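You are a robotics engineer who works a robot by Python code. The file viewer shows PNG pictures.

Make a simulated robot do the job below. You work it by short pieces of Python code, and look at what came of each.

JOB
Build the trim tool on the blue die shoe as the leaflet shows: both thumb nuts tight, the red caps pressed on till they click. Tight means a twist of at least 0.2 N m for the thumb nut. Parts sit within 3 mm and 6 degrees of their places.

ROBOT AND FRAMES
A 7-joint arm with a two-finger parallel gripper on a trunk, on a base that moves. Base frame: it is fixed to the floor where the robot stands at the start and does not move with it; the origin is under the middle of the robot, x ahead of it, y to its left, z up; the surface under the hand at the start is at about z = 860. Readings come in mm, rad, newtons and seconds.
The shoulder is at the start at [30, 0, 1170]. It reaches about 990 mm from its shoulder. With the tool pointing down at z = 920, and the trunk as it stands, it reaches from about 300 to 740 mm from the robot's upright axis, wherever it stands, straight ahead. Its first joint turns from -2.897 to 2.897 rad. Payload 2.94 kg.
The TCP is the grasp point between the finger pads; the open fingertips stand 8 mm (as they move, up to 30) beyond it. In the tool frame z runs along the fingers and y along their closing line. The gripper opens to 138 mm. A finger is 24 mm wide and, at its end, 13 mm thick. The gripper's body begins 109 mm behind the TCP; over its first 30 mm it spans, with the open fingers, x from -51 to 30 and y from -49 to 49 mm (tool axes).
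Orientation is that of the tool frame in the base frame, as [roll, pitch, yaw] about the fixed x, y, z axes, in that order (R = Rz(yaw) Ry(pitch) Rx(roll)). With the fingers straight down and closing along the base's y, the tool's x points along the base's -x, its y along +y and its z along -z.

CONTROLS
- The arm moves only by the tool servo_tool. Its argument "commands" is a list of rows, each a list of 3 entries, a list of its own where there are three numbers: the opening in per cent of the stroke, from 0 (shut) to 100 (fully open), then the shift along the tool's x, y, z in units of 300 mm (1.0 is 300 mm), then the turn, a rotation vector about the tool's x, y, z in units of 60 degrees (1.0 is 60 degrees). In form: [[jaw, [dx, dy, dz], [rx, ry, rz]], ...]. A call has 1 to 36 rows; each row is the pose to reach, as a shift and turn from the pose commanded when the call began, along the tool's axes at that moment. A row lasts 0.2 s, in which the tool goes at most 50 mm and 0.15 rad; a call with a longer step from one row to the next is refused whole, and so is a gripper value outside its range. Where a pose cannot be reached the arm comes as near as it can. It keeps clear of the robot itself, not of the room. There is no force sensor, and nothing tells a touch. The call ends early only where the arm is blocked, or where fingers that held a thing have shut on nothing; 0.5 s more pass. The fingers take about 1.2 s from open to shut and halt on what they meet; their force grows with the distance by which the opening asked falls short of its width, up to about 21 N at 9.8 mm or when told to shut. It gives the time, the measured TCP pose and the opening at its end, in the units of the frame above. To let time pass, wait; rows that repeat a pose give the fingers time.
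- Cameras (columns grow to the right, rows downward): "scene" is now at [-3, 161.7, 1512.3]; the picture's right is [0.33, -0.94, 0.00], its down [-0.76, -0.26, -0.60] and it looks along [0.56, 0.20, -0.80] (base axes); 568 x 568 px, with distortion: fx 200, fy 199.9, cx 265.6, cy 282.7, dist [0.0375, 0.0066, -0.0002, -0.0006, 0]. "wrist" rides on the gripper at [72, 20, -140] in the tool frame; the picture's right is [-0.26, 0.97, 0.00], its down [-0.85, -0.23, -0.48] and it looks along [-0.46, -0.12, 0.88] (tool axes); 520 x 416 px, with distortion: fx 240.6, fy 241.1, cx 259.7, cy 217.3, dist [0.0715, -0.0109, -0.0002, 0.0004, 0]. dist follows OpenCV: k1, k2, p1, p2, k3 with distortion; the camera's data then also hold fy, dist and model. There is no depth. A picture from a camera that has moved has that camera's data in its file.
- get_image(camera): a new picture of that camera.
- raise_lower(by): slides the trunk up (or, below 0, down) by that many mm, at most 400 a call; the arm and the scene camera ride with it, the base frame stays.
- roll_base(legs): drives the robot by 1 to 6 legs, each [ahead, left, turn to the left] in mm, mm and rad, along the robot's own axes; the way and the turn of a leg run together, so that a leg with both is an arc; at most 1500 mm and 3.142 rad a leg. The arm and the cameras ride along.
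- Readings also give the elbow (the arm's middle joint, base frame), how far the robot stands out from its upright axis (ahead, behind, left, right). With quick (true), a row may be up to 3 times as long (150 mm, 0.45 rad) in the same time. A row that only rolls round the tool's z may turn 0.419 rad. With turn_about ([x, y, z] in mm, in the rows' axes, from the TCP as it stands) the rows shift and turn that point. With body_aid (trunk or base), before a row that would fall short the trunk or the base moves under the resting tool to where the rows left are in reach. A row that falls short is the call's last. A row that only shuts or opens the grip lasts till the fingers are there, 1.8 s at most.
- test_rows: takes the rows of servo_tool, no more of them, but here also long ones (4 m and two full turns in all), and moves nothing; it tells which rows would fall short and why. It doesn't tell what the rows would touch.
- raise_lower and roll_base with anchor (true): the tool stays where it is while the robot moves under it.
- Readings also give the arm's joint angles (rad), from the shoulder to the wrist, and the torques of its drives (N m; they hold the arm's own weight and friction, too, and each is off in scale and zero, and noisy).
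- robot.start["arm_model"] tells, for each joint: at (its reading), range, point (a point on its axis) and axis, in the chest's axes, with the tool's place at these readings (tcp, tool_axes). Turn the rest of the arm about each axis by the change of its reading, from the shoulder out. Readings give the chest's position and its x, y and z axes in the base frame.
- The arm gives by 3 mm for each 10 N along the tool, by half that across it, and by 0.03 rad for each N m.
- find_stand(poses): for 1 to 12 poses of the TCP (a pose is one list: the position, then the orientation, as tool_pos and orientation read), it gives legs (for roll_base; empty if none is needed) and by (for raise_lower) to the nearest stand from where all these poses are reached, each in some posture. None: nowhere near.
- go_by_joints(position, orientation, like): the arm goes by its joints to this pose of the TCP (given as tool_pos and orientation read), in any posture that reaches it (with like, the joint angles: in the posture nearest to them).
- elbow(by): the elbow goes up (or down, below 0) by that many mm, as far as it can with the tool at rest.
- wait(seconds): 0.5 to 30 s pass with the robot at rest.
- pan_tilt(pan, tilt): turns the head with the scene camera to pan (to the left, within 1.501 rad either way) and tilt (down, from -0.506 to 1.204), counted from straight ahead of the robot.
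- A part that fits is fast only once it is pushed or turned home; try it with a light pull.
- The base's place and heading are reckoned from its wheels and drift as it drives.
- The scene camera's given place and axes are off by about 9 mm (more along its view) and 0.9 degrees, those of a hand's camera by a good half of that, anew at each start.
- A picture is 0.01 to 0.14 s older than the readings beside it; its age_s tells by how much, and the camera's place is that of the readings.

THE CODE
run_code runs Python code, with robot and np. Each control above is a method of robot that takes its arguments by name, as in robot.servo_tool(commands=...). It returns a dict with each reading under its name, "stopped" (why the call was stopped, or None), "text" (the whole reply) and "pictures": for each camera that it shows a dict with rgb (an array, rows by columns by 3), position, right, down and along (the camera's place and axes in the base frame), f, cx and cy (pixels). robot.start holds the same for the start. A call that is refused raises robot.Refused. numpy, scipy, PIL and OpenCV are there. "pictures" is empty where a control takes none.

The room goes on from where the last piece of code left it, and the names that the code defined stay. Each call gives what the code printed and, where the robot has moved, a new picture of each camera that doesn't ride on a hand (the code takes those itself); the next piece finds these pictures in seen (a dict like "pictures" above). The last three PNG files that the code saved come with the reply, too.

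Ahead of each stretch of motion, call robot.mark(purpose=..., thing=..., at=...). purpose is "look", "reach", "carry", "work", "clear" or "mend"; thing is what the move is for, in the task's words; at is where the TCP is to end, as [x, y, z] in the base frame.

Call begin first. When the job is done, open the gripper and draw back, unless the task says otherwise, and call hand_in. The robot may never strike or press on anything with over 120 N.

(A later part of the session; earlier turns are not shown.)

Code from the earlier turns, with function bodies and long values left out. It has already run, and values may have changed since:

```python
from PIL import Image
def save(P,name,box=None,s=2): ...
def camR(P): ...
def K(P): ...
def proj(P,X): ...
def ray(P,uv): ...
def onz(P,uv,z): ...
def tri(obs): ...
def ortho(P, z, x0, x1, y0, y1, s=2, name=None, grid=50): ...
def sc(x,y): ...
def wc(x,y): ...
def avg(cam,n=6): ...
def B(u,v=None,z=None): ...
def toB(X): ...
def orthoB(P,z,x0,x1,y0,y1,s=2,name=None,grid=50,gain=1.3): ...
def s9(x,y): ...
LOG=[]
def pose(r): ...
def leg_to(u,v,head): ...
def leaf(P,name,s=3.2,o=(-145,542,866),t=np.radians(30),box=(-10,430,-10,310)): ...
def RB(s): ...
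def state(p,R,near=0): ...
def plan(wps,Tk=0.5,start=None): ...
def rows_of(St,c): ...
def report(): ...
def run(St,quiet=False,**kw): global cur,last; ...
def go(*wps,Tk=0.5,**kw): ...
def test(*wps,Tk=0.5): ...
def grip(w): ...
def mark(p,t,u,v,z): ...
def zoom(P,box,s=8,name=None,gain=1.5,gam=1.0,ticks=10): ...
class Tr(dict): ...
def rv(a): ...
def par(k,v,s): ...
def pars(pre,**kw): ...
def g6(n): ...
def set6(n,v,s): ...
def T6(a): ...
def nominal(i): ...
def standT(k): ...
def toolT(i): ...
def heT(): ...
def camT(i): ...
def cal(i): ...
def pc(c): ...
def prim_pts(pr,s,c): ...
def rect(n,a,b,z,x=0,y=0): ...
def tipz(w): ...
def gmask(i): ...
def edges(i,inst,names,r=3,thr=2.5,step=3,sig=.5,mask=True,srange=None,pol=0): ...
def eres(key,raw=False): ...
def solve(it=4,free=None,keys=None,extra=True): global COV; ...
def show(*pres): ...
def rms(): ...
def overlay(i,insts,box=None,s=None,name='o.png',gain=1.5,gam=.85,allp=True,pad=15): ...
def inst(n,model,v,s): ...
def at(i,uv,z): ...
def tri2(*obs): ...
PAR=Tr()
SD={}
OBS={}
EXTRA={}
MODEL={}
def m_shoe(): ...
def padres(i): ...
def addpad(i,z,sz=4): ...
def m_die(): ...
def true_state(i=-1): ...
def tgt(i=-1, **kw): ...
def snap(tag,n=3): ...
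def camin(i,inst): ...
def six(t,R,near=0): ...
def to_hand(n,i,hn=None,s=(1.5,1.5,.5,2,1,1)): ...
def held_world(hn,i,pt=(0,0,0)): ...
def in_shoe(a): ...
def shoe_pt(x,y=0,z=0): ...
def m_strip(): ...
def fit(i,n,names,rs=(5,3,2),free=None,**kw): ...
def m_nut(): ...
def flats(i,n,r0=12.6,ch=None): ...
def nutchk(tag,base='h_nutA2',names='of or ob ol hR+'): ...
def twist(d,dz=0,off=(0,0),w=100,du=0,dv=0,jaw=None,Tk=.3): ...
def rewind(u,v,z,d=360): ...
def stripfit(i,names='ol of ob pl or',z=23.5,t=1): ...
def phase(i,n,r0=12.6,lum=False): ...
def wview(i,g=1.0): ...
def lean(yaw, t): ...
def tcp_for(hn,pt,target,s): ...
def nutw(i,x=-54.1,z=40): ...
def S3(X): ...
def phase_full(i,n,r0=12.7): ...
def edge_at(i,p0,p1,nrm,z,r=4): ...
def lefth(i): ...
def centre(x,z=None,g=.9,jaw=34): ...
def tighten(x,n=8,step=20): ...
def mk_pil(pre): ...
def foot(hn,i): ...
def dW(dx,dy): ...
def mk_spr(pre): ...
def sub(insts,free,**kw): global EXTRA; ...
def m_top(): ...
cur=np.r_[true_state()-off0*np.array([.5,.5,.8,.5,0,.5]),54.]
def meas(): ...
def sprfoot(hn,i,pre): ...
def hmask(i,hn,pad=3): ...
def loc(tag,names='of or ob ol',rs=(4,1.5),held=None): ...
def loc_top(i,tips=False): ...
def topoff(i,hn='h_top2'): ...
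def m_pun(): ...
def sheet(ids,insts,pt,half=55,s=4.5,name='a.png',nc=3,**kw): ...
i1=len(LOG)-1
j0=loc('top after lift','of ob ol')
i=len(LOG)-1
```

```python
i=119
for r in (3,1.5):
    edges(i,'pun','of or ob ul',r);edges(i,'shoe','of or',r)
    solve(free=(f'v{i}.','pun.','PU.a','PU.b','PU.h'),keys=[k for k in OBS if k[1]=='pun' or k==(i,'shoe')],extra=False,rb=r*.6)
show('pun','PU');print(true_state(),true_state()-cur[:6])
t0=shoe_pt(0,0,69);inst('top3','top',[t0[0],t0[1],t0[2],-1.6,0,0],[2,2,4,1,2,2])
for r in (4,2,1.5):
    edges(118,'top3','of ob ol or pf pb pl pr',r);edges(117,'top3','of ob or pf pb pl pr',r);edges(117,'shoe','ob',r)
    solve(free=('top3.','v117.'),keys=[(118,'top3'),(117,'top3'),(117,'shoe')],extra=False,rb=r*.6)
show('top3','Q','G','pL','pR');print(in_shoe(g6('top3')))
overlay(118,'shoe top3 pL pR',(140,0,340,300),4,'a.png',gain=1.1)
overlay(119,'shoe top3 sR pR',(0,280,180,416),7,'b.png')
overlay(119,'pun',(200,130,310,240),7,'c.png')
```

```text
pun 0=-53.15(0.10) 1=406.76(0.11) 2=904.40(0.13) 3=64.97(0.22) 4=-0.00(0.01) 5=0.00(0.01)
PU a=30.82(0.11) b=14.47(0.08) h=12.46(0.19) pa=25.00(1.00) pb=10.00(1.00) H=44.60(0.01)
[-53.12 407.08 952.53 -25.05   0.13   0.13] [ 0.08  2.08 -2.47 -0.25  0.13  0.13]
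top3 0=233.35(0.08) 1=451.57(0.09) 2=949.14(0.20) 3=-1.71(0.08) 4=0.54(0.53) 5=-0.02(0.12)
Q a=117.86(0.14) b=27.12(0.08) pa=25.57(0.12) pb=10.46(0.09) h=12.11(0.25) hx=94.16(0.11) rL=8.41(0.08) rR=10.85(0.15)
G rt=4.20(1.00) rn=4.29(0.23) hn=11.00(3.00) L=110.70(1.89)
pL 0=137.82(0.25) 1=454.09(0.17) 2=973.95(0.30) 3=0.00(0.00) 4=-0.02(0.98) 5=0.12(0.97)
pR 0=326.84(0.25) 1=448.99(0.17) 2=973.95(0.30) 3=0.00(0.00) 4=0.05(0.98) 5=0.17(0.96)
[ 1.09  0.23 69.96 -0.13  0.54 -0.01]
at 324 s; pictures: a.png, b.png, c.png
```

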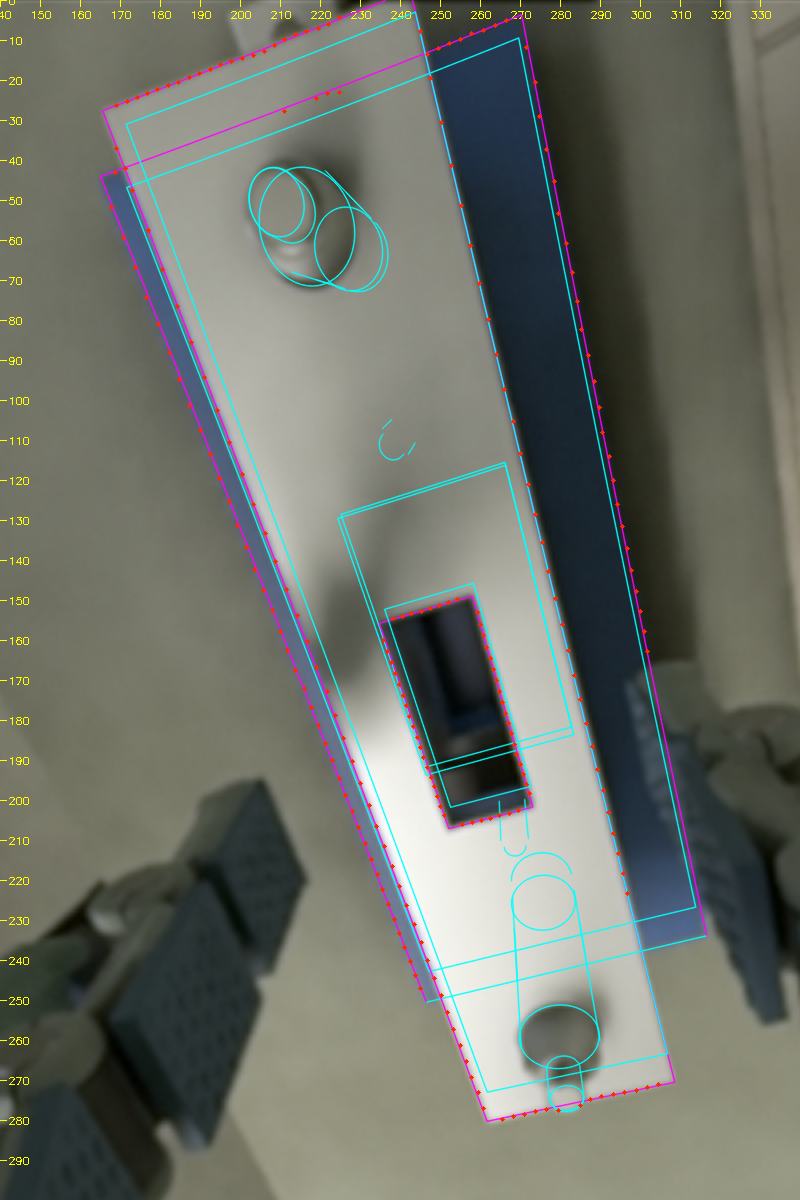

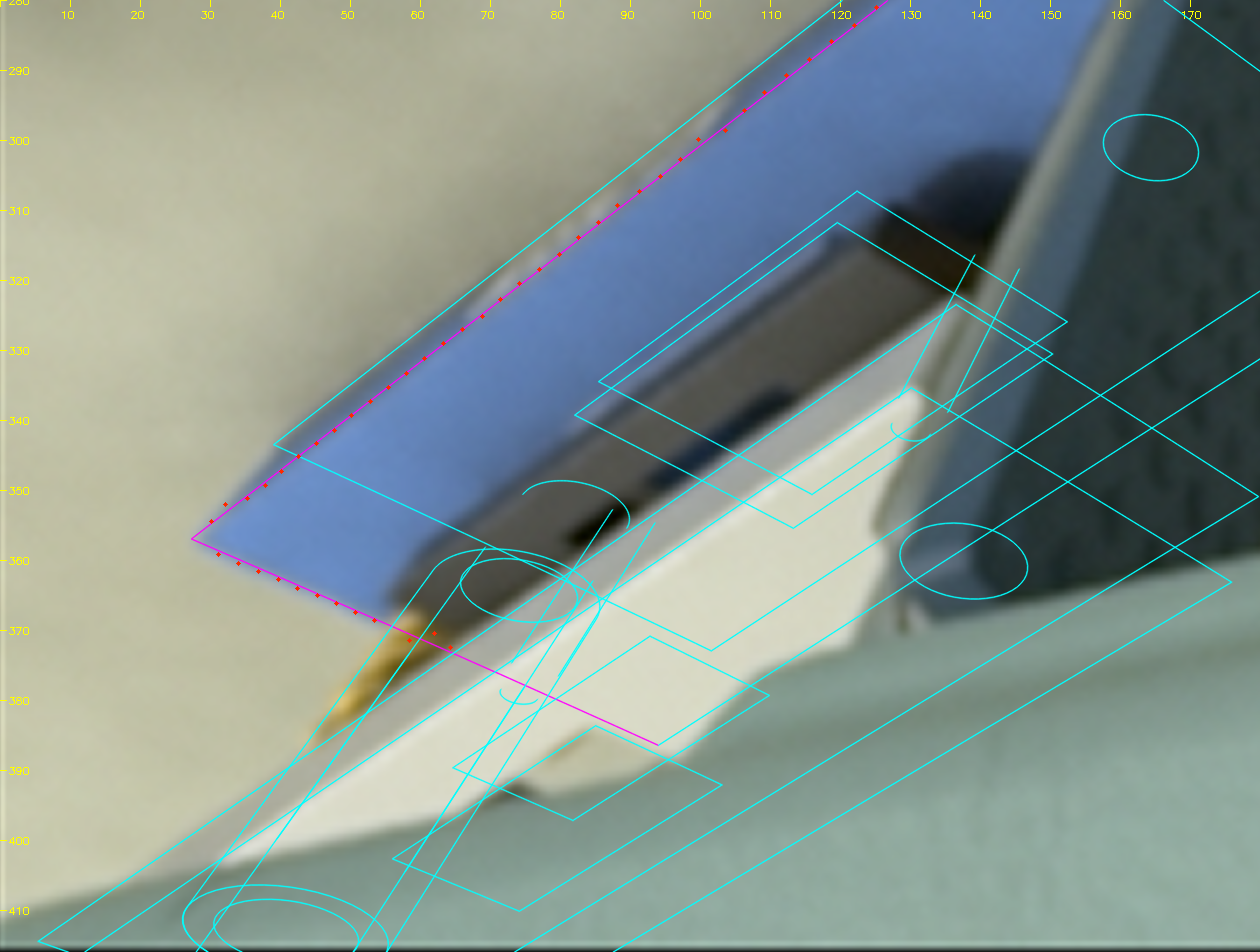

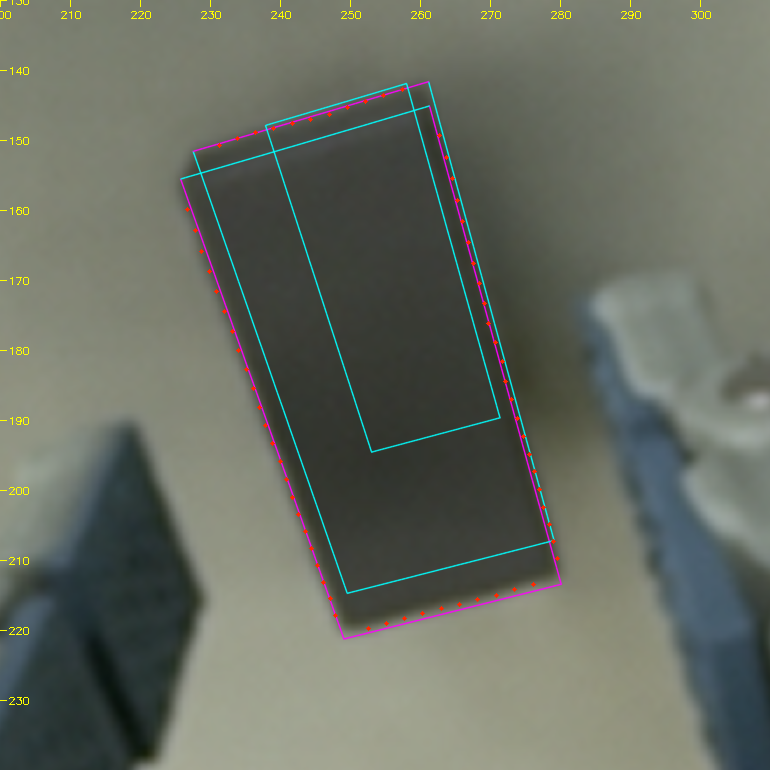

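```python
go(dict(**tgt(u=-53.15,v=406.7,z=923.6,yaw=-25.0,tu=0,tv=0),jaw=40,sp=90),quiet=True)
grip(0)
snap('punch gripped');i=len(LOG)-1
to_hand('pun',i)
fit(i,'h_pun','of ob or ol ul',(4,2,1.5))
show('h_pun')
overlay(i,'h_pun shoe',(0,0,520,416),2.5,'a.png');overlay(i,'h_pun',(200,130,320,260),7,'b.png')
```

```text
t=325.9 cmd [-53.23 404.62 926.07 -24.75  -0.13  -0.13   0.  ] 
  meas-cmd [ 0.02  1.53 -0.49 -0.3   0.31  0.11] w 30.0 stopped None 
  q [-0.984, 0.581, -0.052, 1.899, 0.045, 0.663, 1.337] tau [0.08, -16.87, -0.2, -6.91, -0.3, -0.14, 0.17] trunk [-390.0, 64.0]
snap 120 punch gripped cam in tool [  72.41   18.14 -139.41] [-19.75 -25.99 102.87]
h_pun 0=-0.28(0.20) 1=0.57(0.17) 2=-20.75(0.43) 3=89.20(0.39) 4=-3.44(0.48) 5=-0.34(0.90)
at 326 s; pictures: scene, a.png, b.png
```

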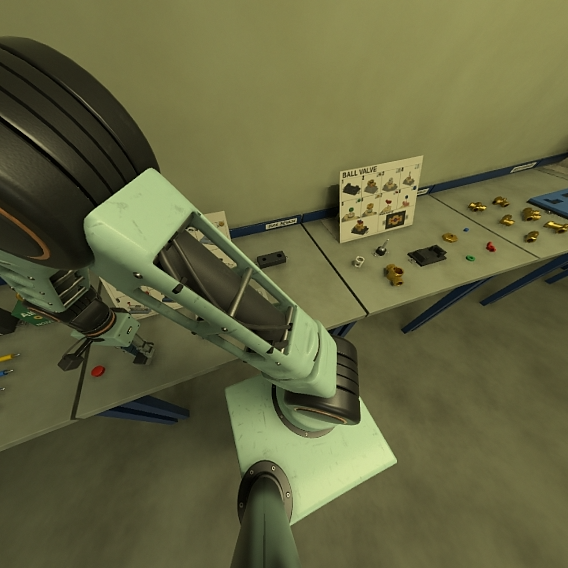

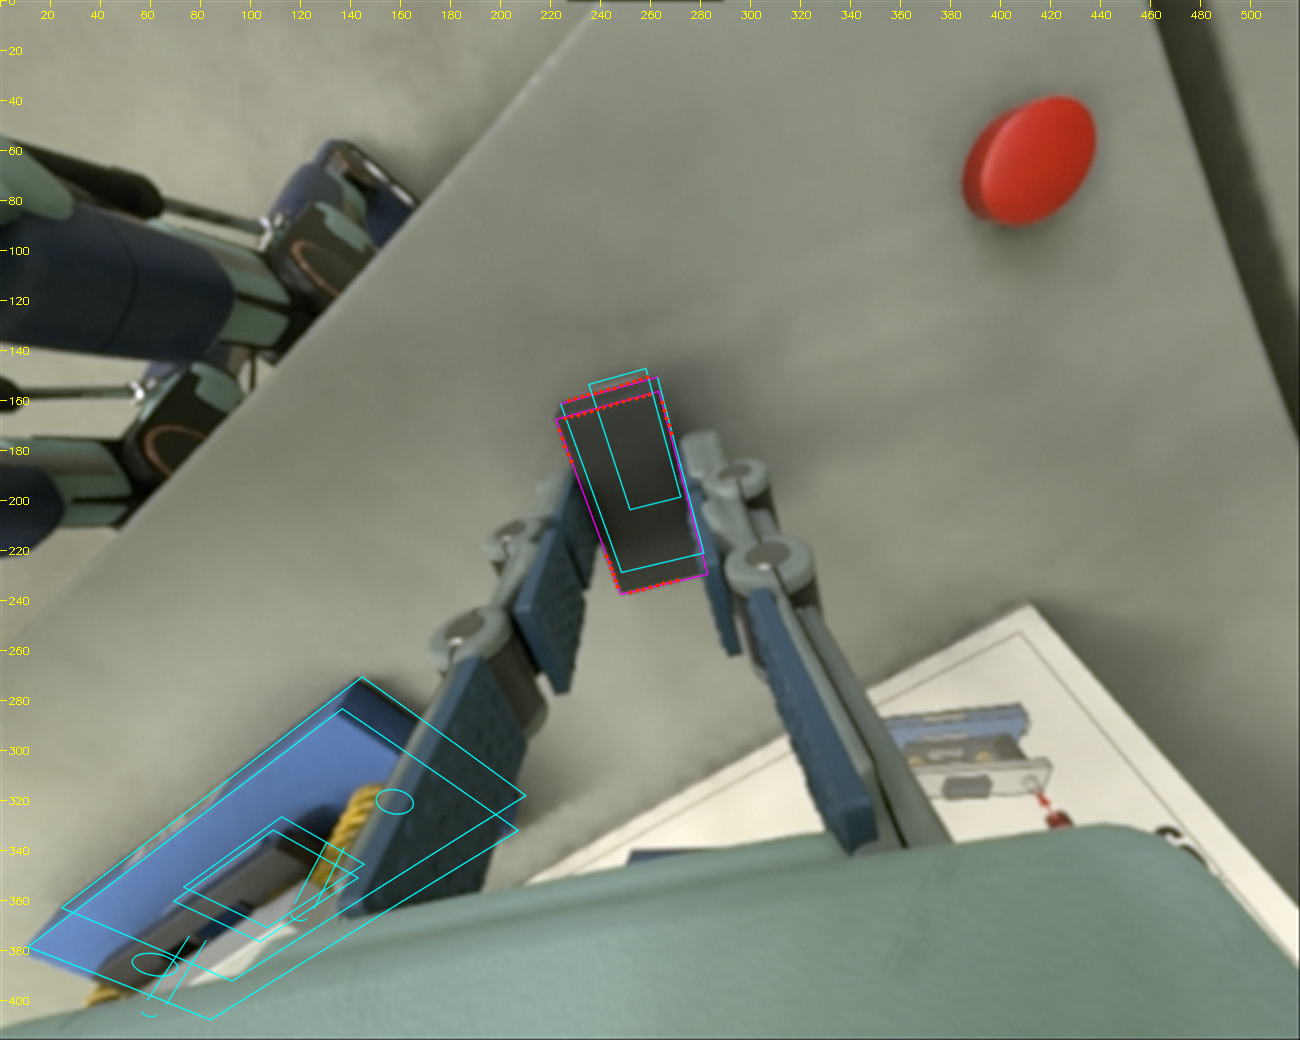

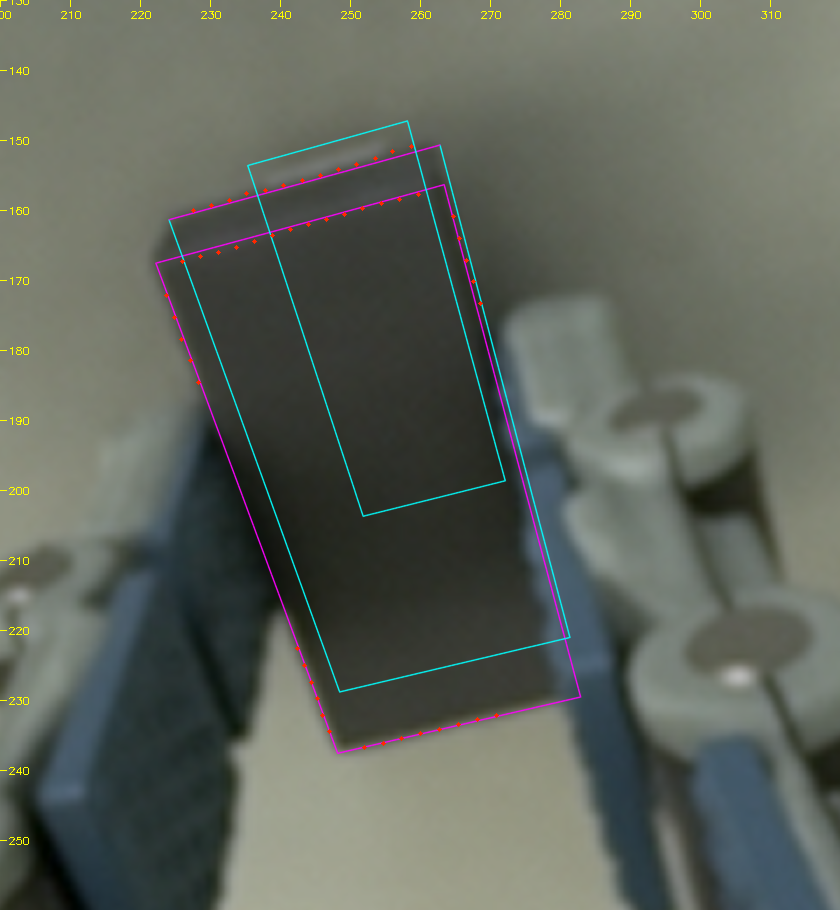

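```python
i=120
OBS.pop((i,'h_pun'),None)
for r in (3,1.5):
    edges(i,'pun','of or ob ul',r);edges(i,'shoe','of or',r)
    solve(free=(f'v{i}.',),keys=[(i,'pun'),(i,'shoe')],extra=False,rb=r*.6)
to_hand('pun',i,s=(1,1,.4,1,.2,.2));show('h_pun')
mark('carry','punch',233,451.5,982)
go(dict(z=985),dict(u=40,v=420,z=1058,yaw=-47),dict(u=232.3,v=449.0,z=1058,yaw=-91.3,tu=0.1,tv=0.2),dict(z=1022,sp=110))
snap('punch over slot');i=len(LOG)-1
fit(i,'h_pun','of ob or ul',(3,1.5));show('h_pun');hmask(i,'h_pun')
def loc2(i,names='of ob ol or',rs=(5,2,1.5)):
    for r in rs:
        edges(i,'top3',names,r);solve(free=(f'v{i}.',),keys=[(i,'top3')],extra=False,rb=r*.6)
    print('  true-cmd',true_state(i)-LOG[i]['cmd'][:6],'res',np.median(abs(eres((i,'top3'),True))).round(2),'sd',np.round([SD[f'v{i}.{k}'] for k in range(6)],2))
def in_top(a):
    t,r=T6(g6('top3'));p,R=T6(a);return six(r.T@(p-t),r.T@R)
loc2(i);print(in_top(held_world('h_pun',i,(0,0,-44.4))))
overlay(i,'h_pun top3',(0,0,520,416),2.5,'a.png',gain=1.1);overlay(i,'h_pun top3',(200,130,320,260),7,'b.png',gain=1.1);zoom(LOG[i],(200,130,320,260),7,'c.png',gain=1.1);
```

```text
h_pun 0=-0.43(0.20) 1=-0.18(0.17) 2=-20.37(0.43) 3=90.04(0.39) 4=-0.03(0.48) 5=-0.24(0.90)
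t=329.3 cmd [ 232.3  449.  1022.   -91.3    0.1    0.2    0. ] 
  meas-cmd [ 1.1   2.53 -0.15  0.   -0.19 -0.17] w 30.0 stopped None 
  q [-0.674, 0.11, -0.415, 2.283, 0.065, 0.761, 1.799] tau [0.06, -11.41, -0.2, -8.27, -0.34, 0.1, 0.22] trunk [-390.0, 64.0]
snap 121 punch over slot cam in tool [  71.19   20.57 -139.53] [-19.88 -26.05 102.64]
h_pun 0=-0.14(0.20) 1=-0.03(0.17) 2=-20.67(0.36) 3=89.37(0.41) 4=-0.10(0.20) 5=-0.25(0.20)
  true-cmd [ 0.64  2.72 -0.28  0.   -0.23 -0.14] res 0.15 sd [0.17 0.18 0.31 0.07 0.08 0.08]
[-0.59  0.01  7.51 -0.21 -0.93  0.16]
at 329 s; pictures: scene, a.png, b.png, c.png
```

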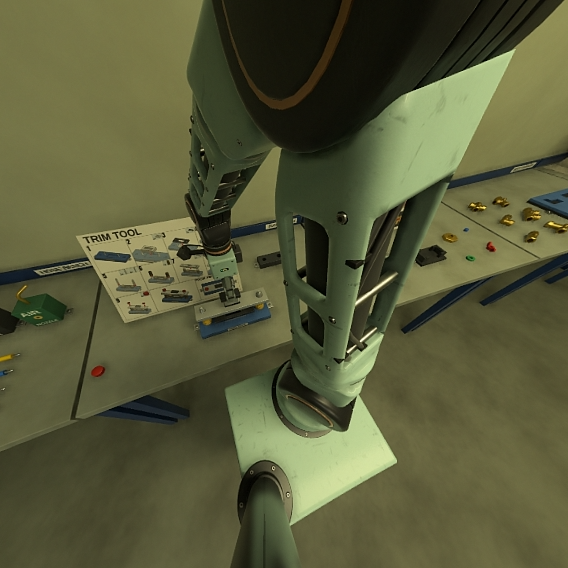

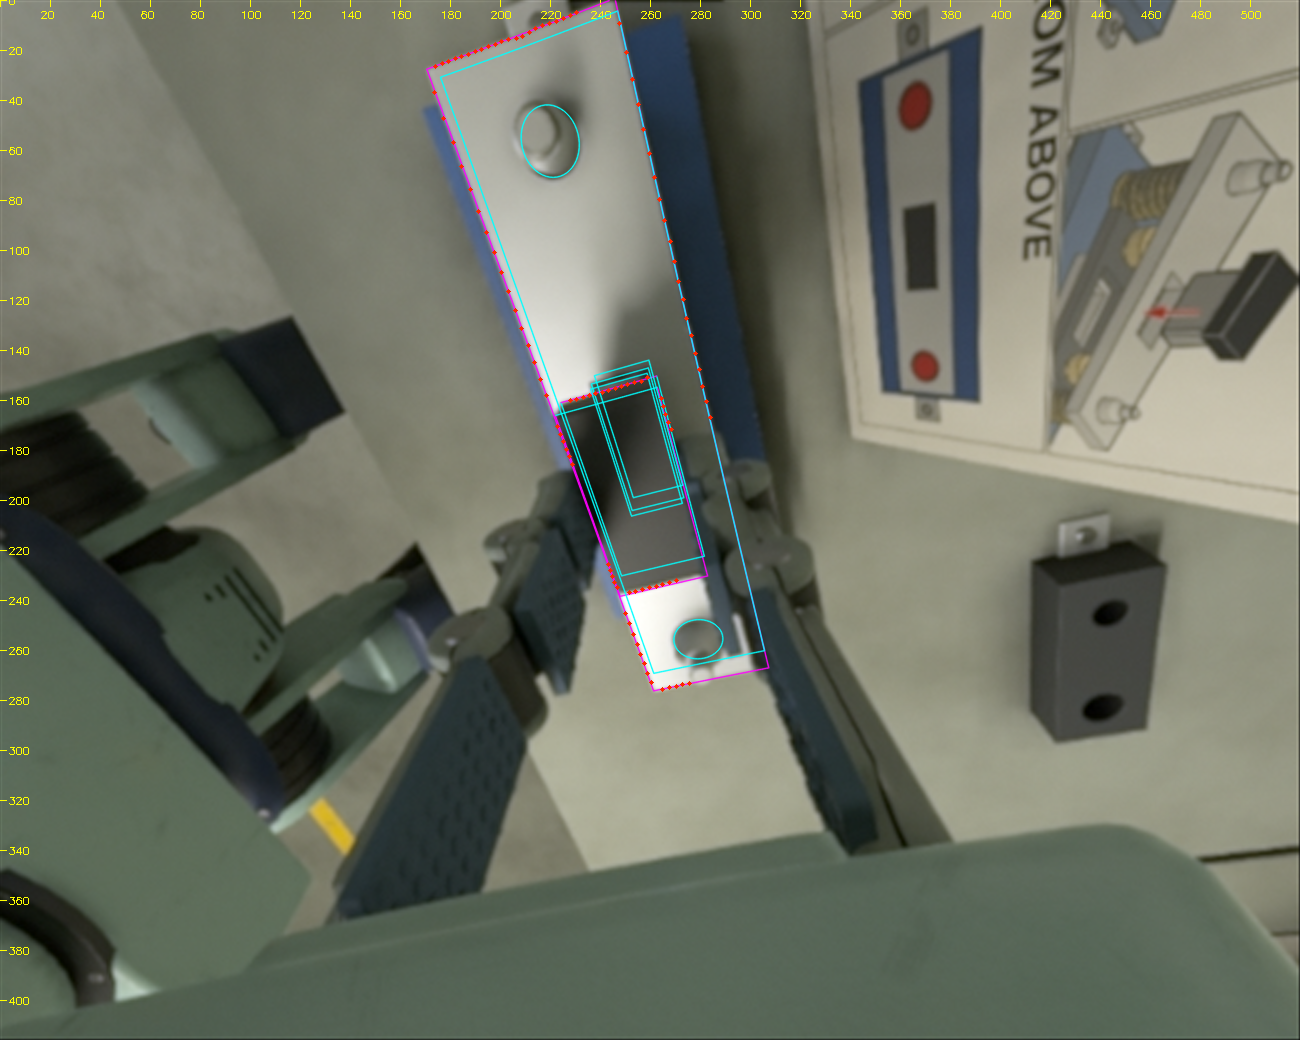

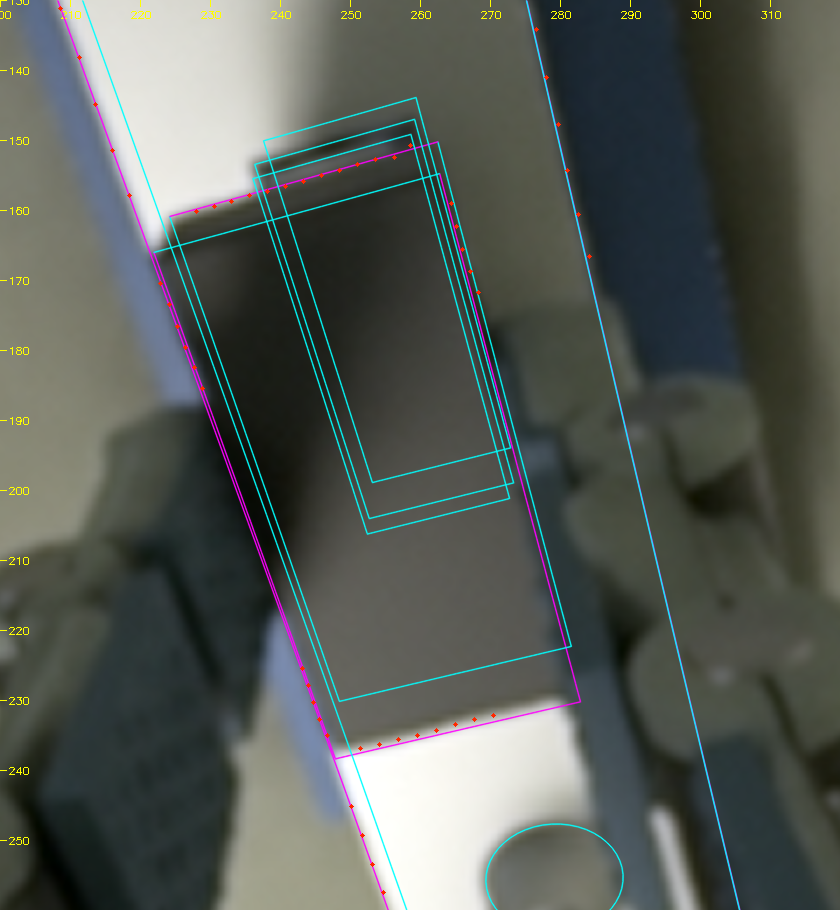

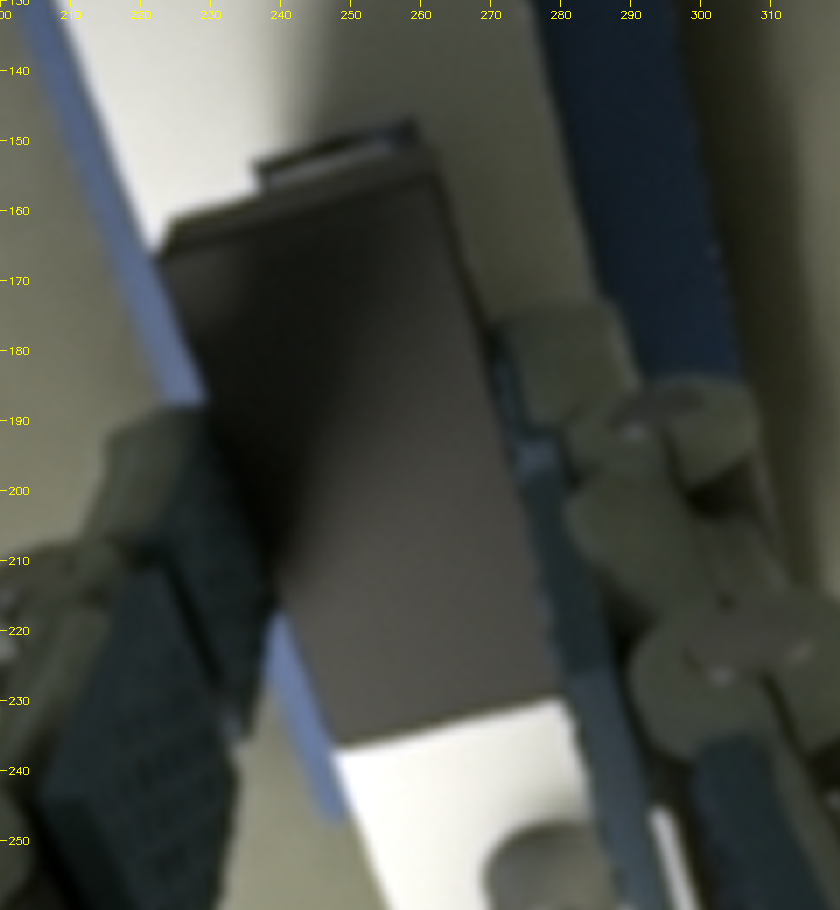

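```python
go(dict(du=0.5,dv=0.1,dz=-4,dtu=0.2,sp=25),dict(dz=-9,sp=15))
snap('punch entering');i=len(LOG)-1;hmask(i,'h_pun')
loc2(i);print(in_top(held_world('h_pun',i,(0,0,-44.4))))
overlay(i,'h_pun top3',(200,130,320,260),7,'b.png',gain=1.1);zoom(LOG[i],(200,130,320,260),7,'c.png',gain=1.1);
```

```text
t=330.9 cmd [ 232.8  449.1 1009.   -91.3    0.3    0.2    0. ] 
  meas-cmd [-0.16  2.72 -0.25  0.12  0.09  0.11] w 30.0 stopped None 
  q [-0.667, 0.134, -0.41, 2.304, 0.086, 0.707, 1.78] tau [0.72, -10.44, 0.03, -7.79, -0.15, -0.35, 0.07] trunk [-390.0, 64.0]
snap 122 punch entering cam in tool [  71.27   20.26 -140.11] [-19.89 -25.84 102.76]
  true-cmd [ 0.18  2.89 -0.35  0.07  0.13  0.15] res 0.15 sd [0.17 0.16 0.3  0.07 0.08 0.08]
[-0.89  0.78 -5.56 -0.15 -0.37  0.47]
at 331 s; pictures: scene, b.png, c.png
```

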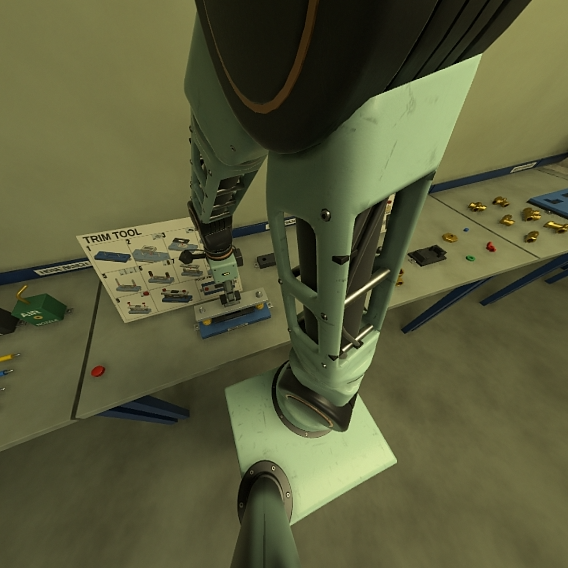

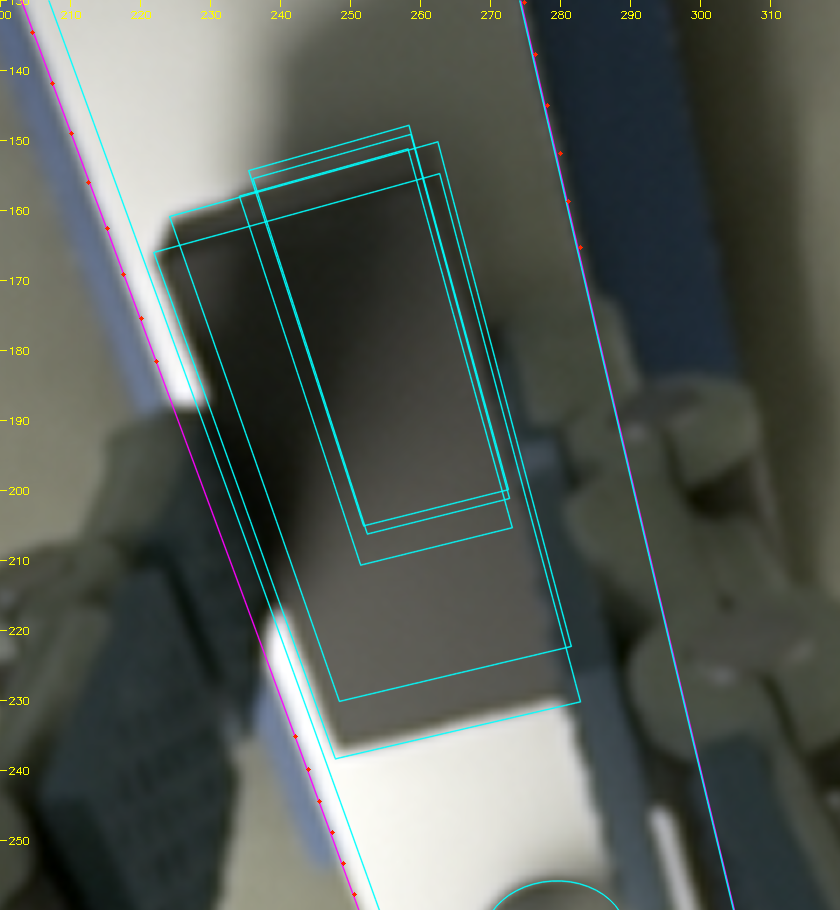

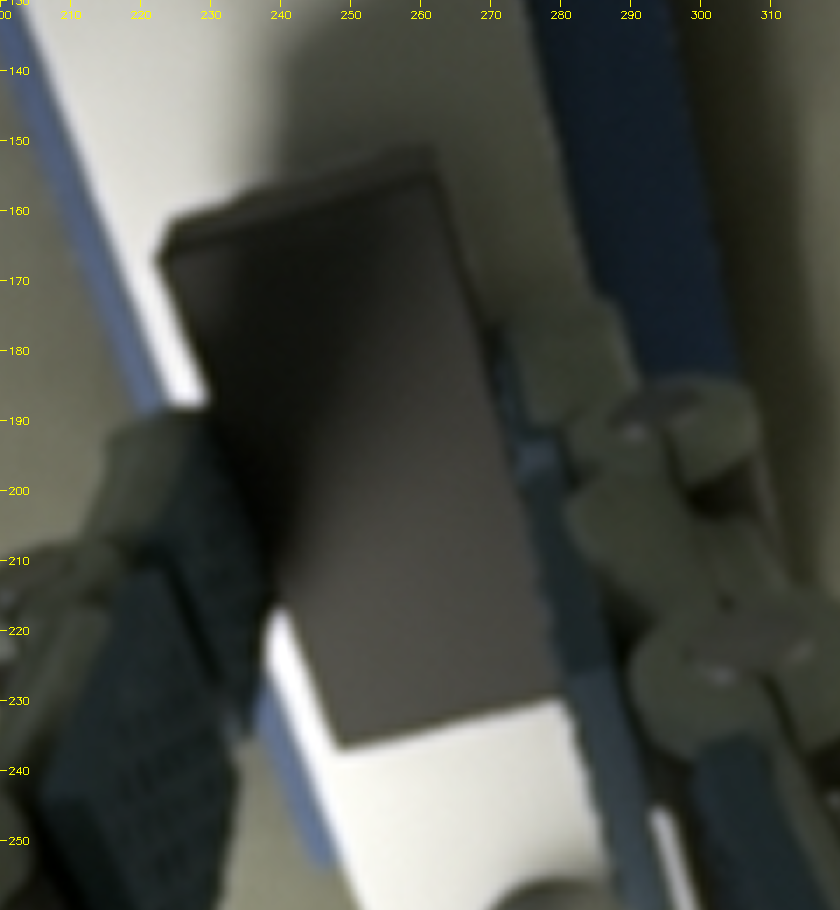

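```python
go(dict(du=0.3,dv=-0.5,dz=-20,sp=35),dict(dz=-7,sp=18))
snap('punch down');i=len(LOG)-1;hmask(i,'h_pun')
loc2(i);print(in_top(held_world('h_pun',i,(0,0,-12.3))))
overlay(i,'h_pun top3',(0,0,520,416),2.5,'a.png',gain=1.1)
# cap 1 in earlier views
print(tri2((119,(394,66.5)),(120,(415,64))))
```

```text
t=332.7 cmd [233.1 448.6 982.  -91.3   0.3   0.2   0. ] 
  meas-cmd [ 0.11  3.45  1.85  0.12  0.09 -0.01] w 30.0 stopped None 
  q [-0.724, 0.204, -0.476, 2.325, 0.159, 0.634, 1.712] tau [0.91, -8.09, 0.24, -5.65, 0.01, -0.57, 0.09] trunk [-390.0, 64.0]
snap 123 punch down cam in tool [  71.96   19.55 -140.06] [-19.88 -25.94 102.83]
  true-cmd [-0.16  3.27  1.95  0.03  0.1   0.02] res 0.11 sd [0.16 0.14 0.26 0.07 0.08 0.08]
[-0.61  0.62  1.84 -0.18 -0.39  0.34]
(array([-188.64,  414.57,  869.72]), [array([-0. ,  0.1]), array([ 0. , -0.1])])
at 333 s; pictures: scene, a.png
```

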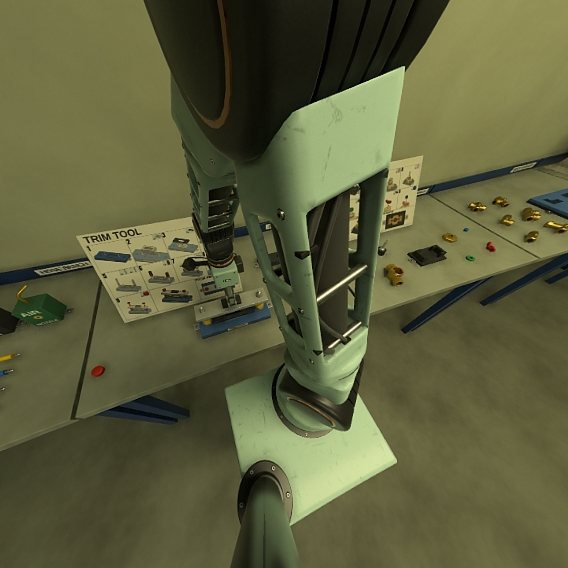

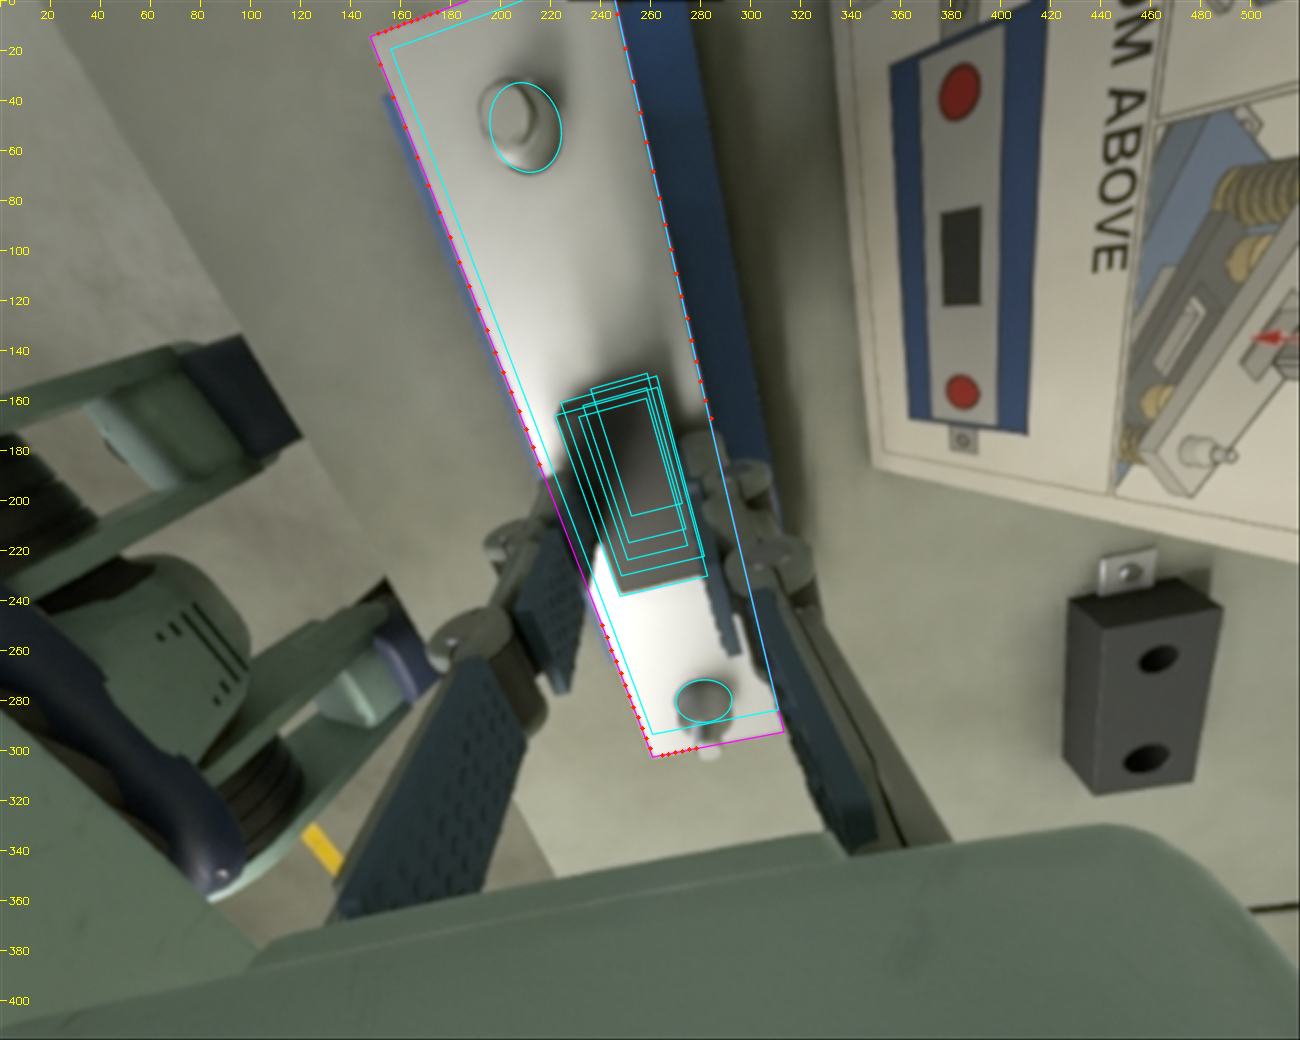

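```python
def m_cap():
    p=lambda k:PAR['C.'+k]
    return dict(top=('C',0,0,0,p('r')-p('c')),tf=('Cf',0,0,-p('c')*.3,p('r')-p('c')*.3),tn=('Cn',0,0,-p('c')*.3,p('r')-p('c')*.3),bn=('Cn',0,0,-p('h'),p('r')),sa=('S',0,0,-p('h'),-1.5,p('r'),1),sb=('S',0,0,-p('h'),-1.5,p('r'),-1))
MODEL['cap']=m_cap
pars('C',r=(15,3),c=(1,.01),h=(12,4))
inst('c1','cap',[-188,414.3,872,0,0,0],[5,5,5,.01,.01,.01])
vis=[]
for i in range(len(LOG)):
    Pc=cal(i);X_=B(np.array([-188,414.3,868.]));uv=proj(Pc,X_[None])[0];d=np.dot(X_-np.array(Pc['position']),Pc['along'])
    if d>0 and 10<uv[0]<510 and 10<uv[1]<345: vis.append((i,uv.round().tolist(),round(d)))
print(vis)
sheet((1,119,120),'c1',(-188,414,868),half=35,s=7)
```

```text
[(1, [307.0, 84.0], 418), (119, [392.0, 67.0], 194), (120, [412.0, 65.0], 170)]
at 333 s; pictures: a.png
```

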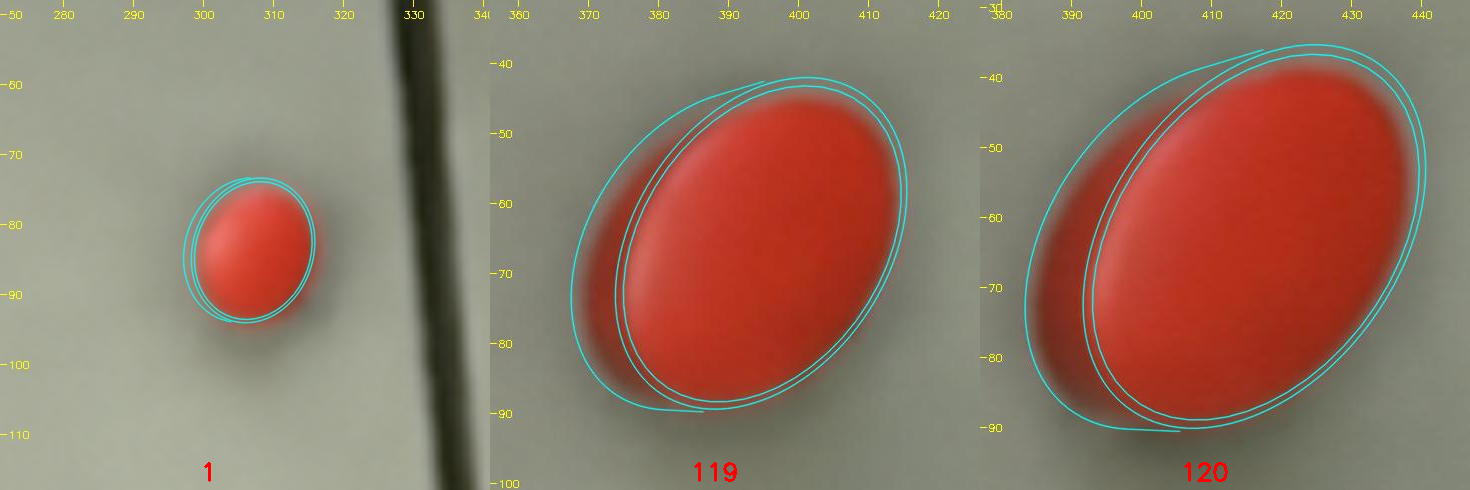

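```python
print(list(EXTRA.keys()))
pars('C',r=(14,3),c=(1,.01),h=(12,4))
inst('c1','cap',[-188,415,872,0,0,0],[5,5,5,.01,.01,.01])
EXTRA['c1_on']=lambda:np.array([(PAR['c1.2']-PAR['C.h']-860)/.1])
for r in (3,2,1.5):
    for i in (119,120): edges(i,'c1','tf bn tn',r,step=2)
    edges(1,'c1','tf',r,step=2,sig=1)
    sub(['c1'],('c1.','C.'),rb=r*.6)
show('c1','C')
sheet((1,119,120),'c1',(-188,414,868),half=35,s=7)
vis=[]
for i in range(len(LOG)):
    Pc=cal(i);X_=B(np.array([211,783,868.]));uv=proj(Pc,X_[None])[0];d=np.dot(X_-np.array(Pc['position']),Pc['along'])
    if d>0 and 0<uv[0]<520 and 0<uv[1]<400:
        x,y=uv.round().astype(int);p=LOG[i]['rgb'][max(0,y-12):y+12,max(0,x-12):x+12].astype(float)
        red=((p[...,0]>1.8*p[...,1])&(p[...,0]>40)).sum()
        if red>5: vis.append((i,uv.round().tolist(),round(d),red,toB(np.array(Pc['position'])).round()))
for v in vis: print(v)
```

```text
['pad2', 'pad3', 'shoe_on', 'die_on', 'pad4', 'diew', 'dieh', 'strip_on', 'stripw', 'nutA_on', 'nutB_on', 'spr1_on', 'spr2_on', 'top_on']
c1 0=-188.17(0.14) 1=415.21(0.12) 2=870.23(0.39) 3=0.00(0.01) 4=0.00(0.01) 5=-0.00(0.01)
C r=14.27(0.07) c=1.00(0.01) h=10.24(0.38)
(3, [482.0, 337.0], 418, np.int64(281), array([ 527.,  368., 1141.]))
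(10, [305.0, 321.0], 320, np.int64(379), array([ 483.,  715., 1083.]))
(78, [445.0, 206.0], 317, np.int64(449), array([ 398.,  582., 1152.]))
(79, [477.0, 228.0], 272, np.int64(540), array([ 398.,  583., 1100.]))
(80, [480.0, 227.0], 271, np.int64(542), array([ 400.,  584., 1100.]))
at 333 s; pictures: a.png
```

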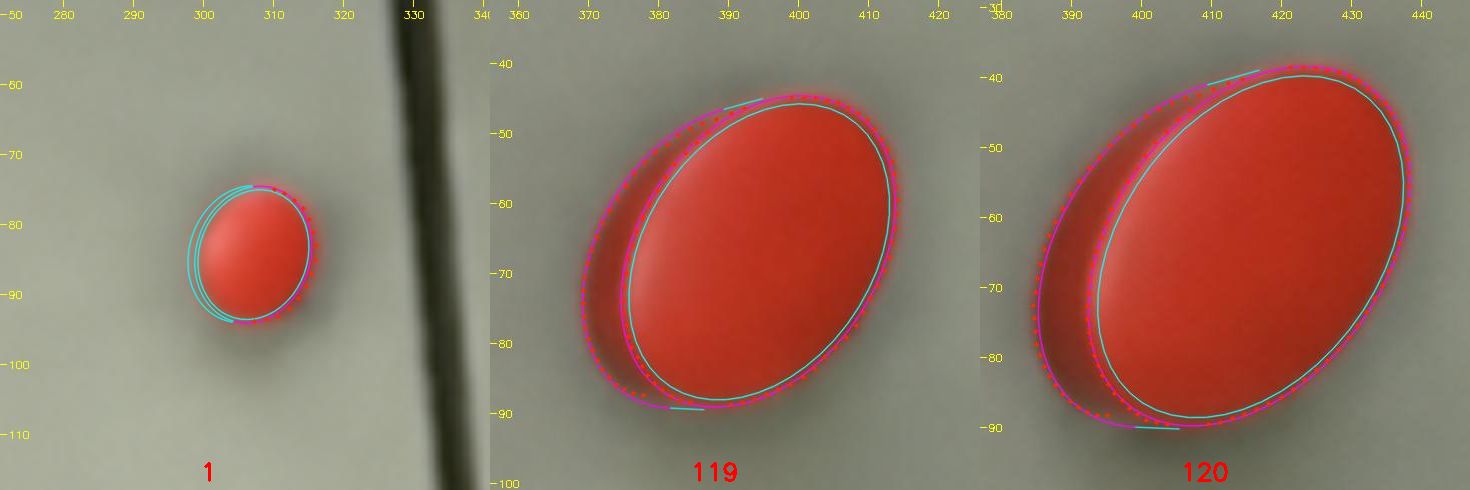

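```python
inst('c2','cap',[211,783,871,0,0,0],[8,8,5,.01,.01,.01])
print(PAR['T.z'])
sheet((3,10,78,79,80),'c2',(211,783,868),half=35,s=7)
zoom(LOG[10],(0,0,520,416),2.5,'b.png',ticks=50);zoom(LOG[79],(0,0,520,416),2.5,'c.png',ticks=50);
```

```text
859.937135255781
at 333 s; pictures: a.png, b.png, c.png
```

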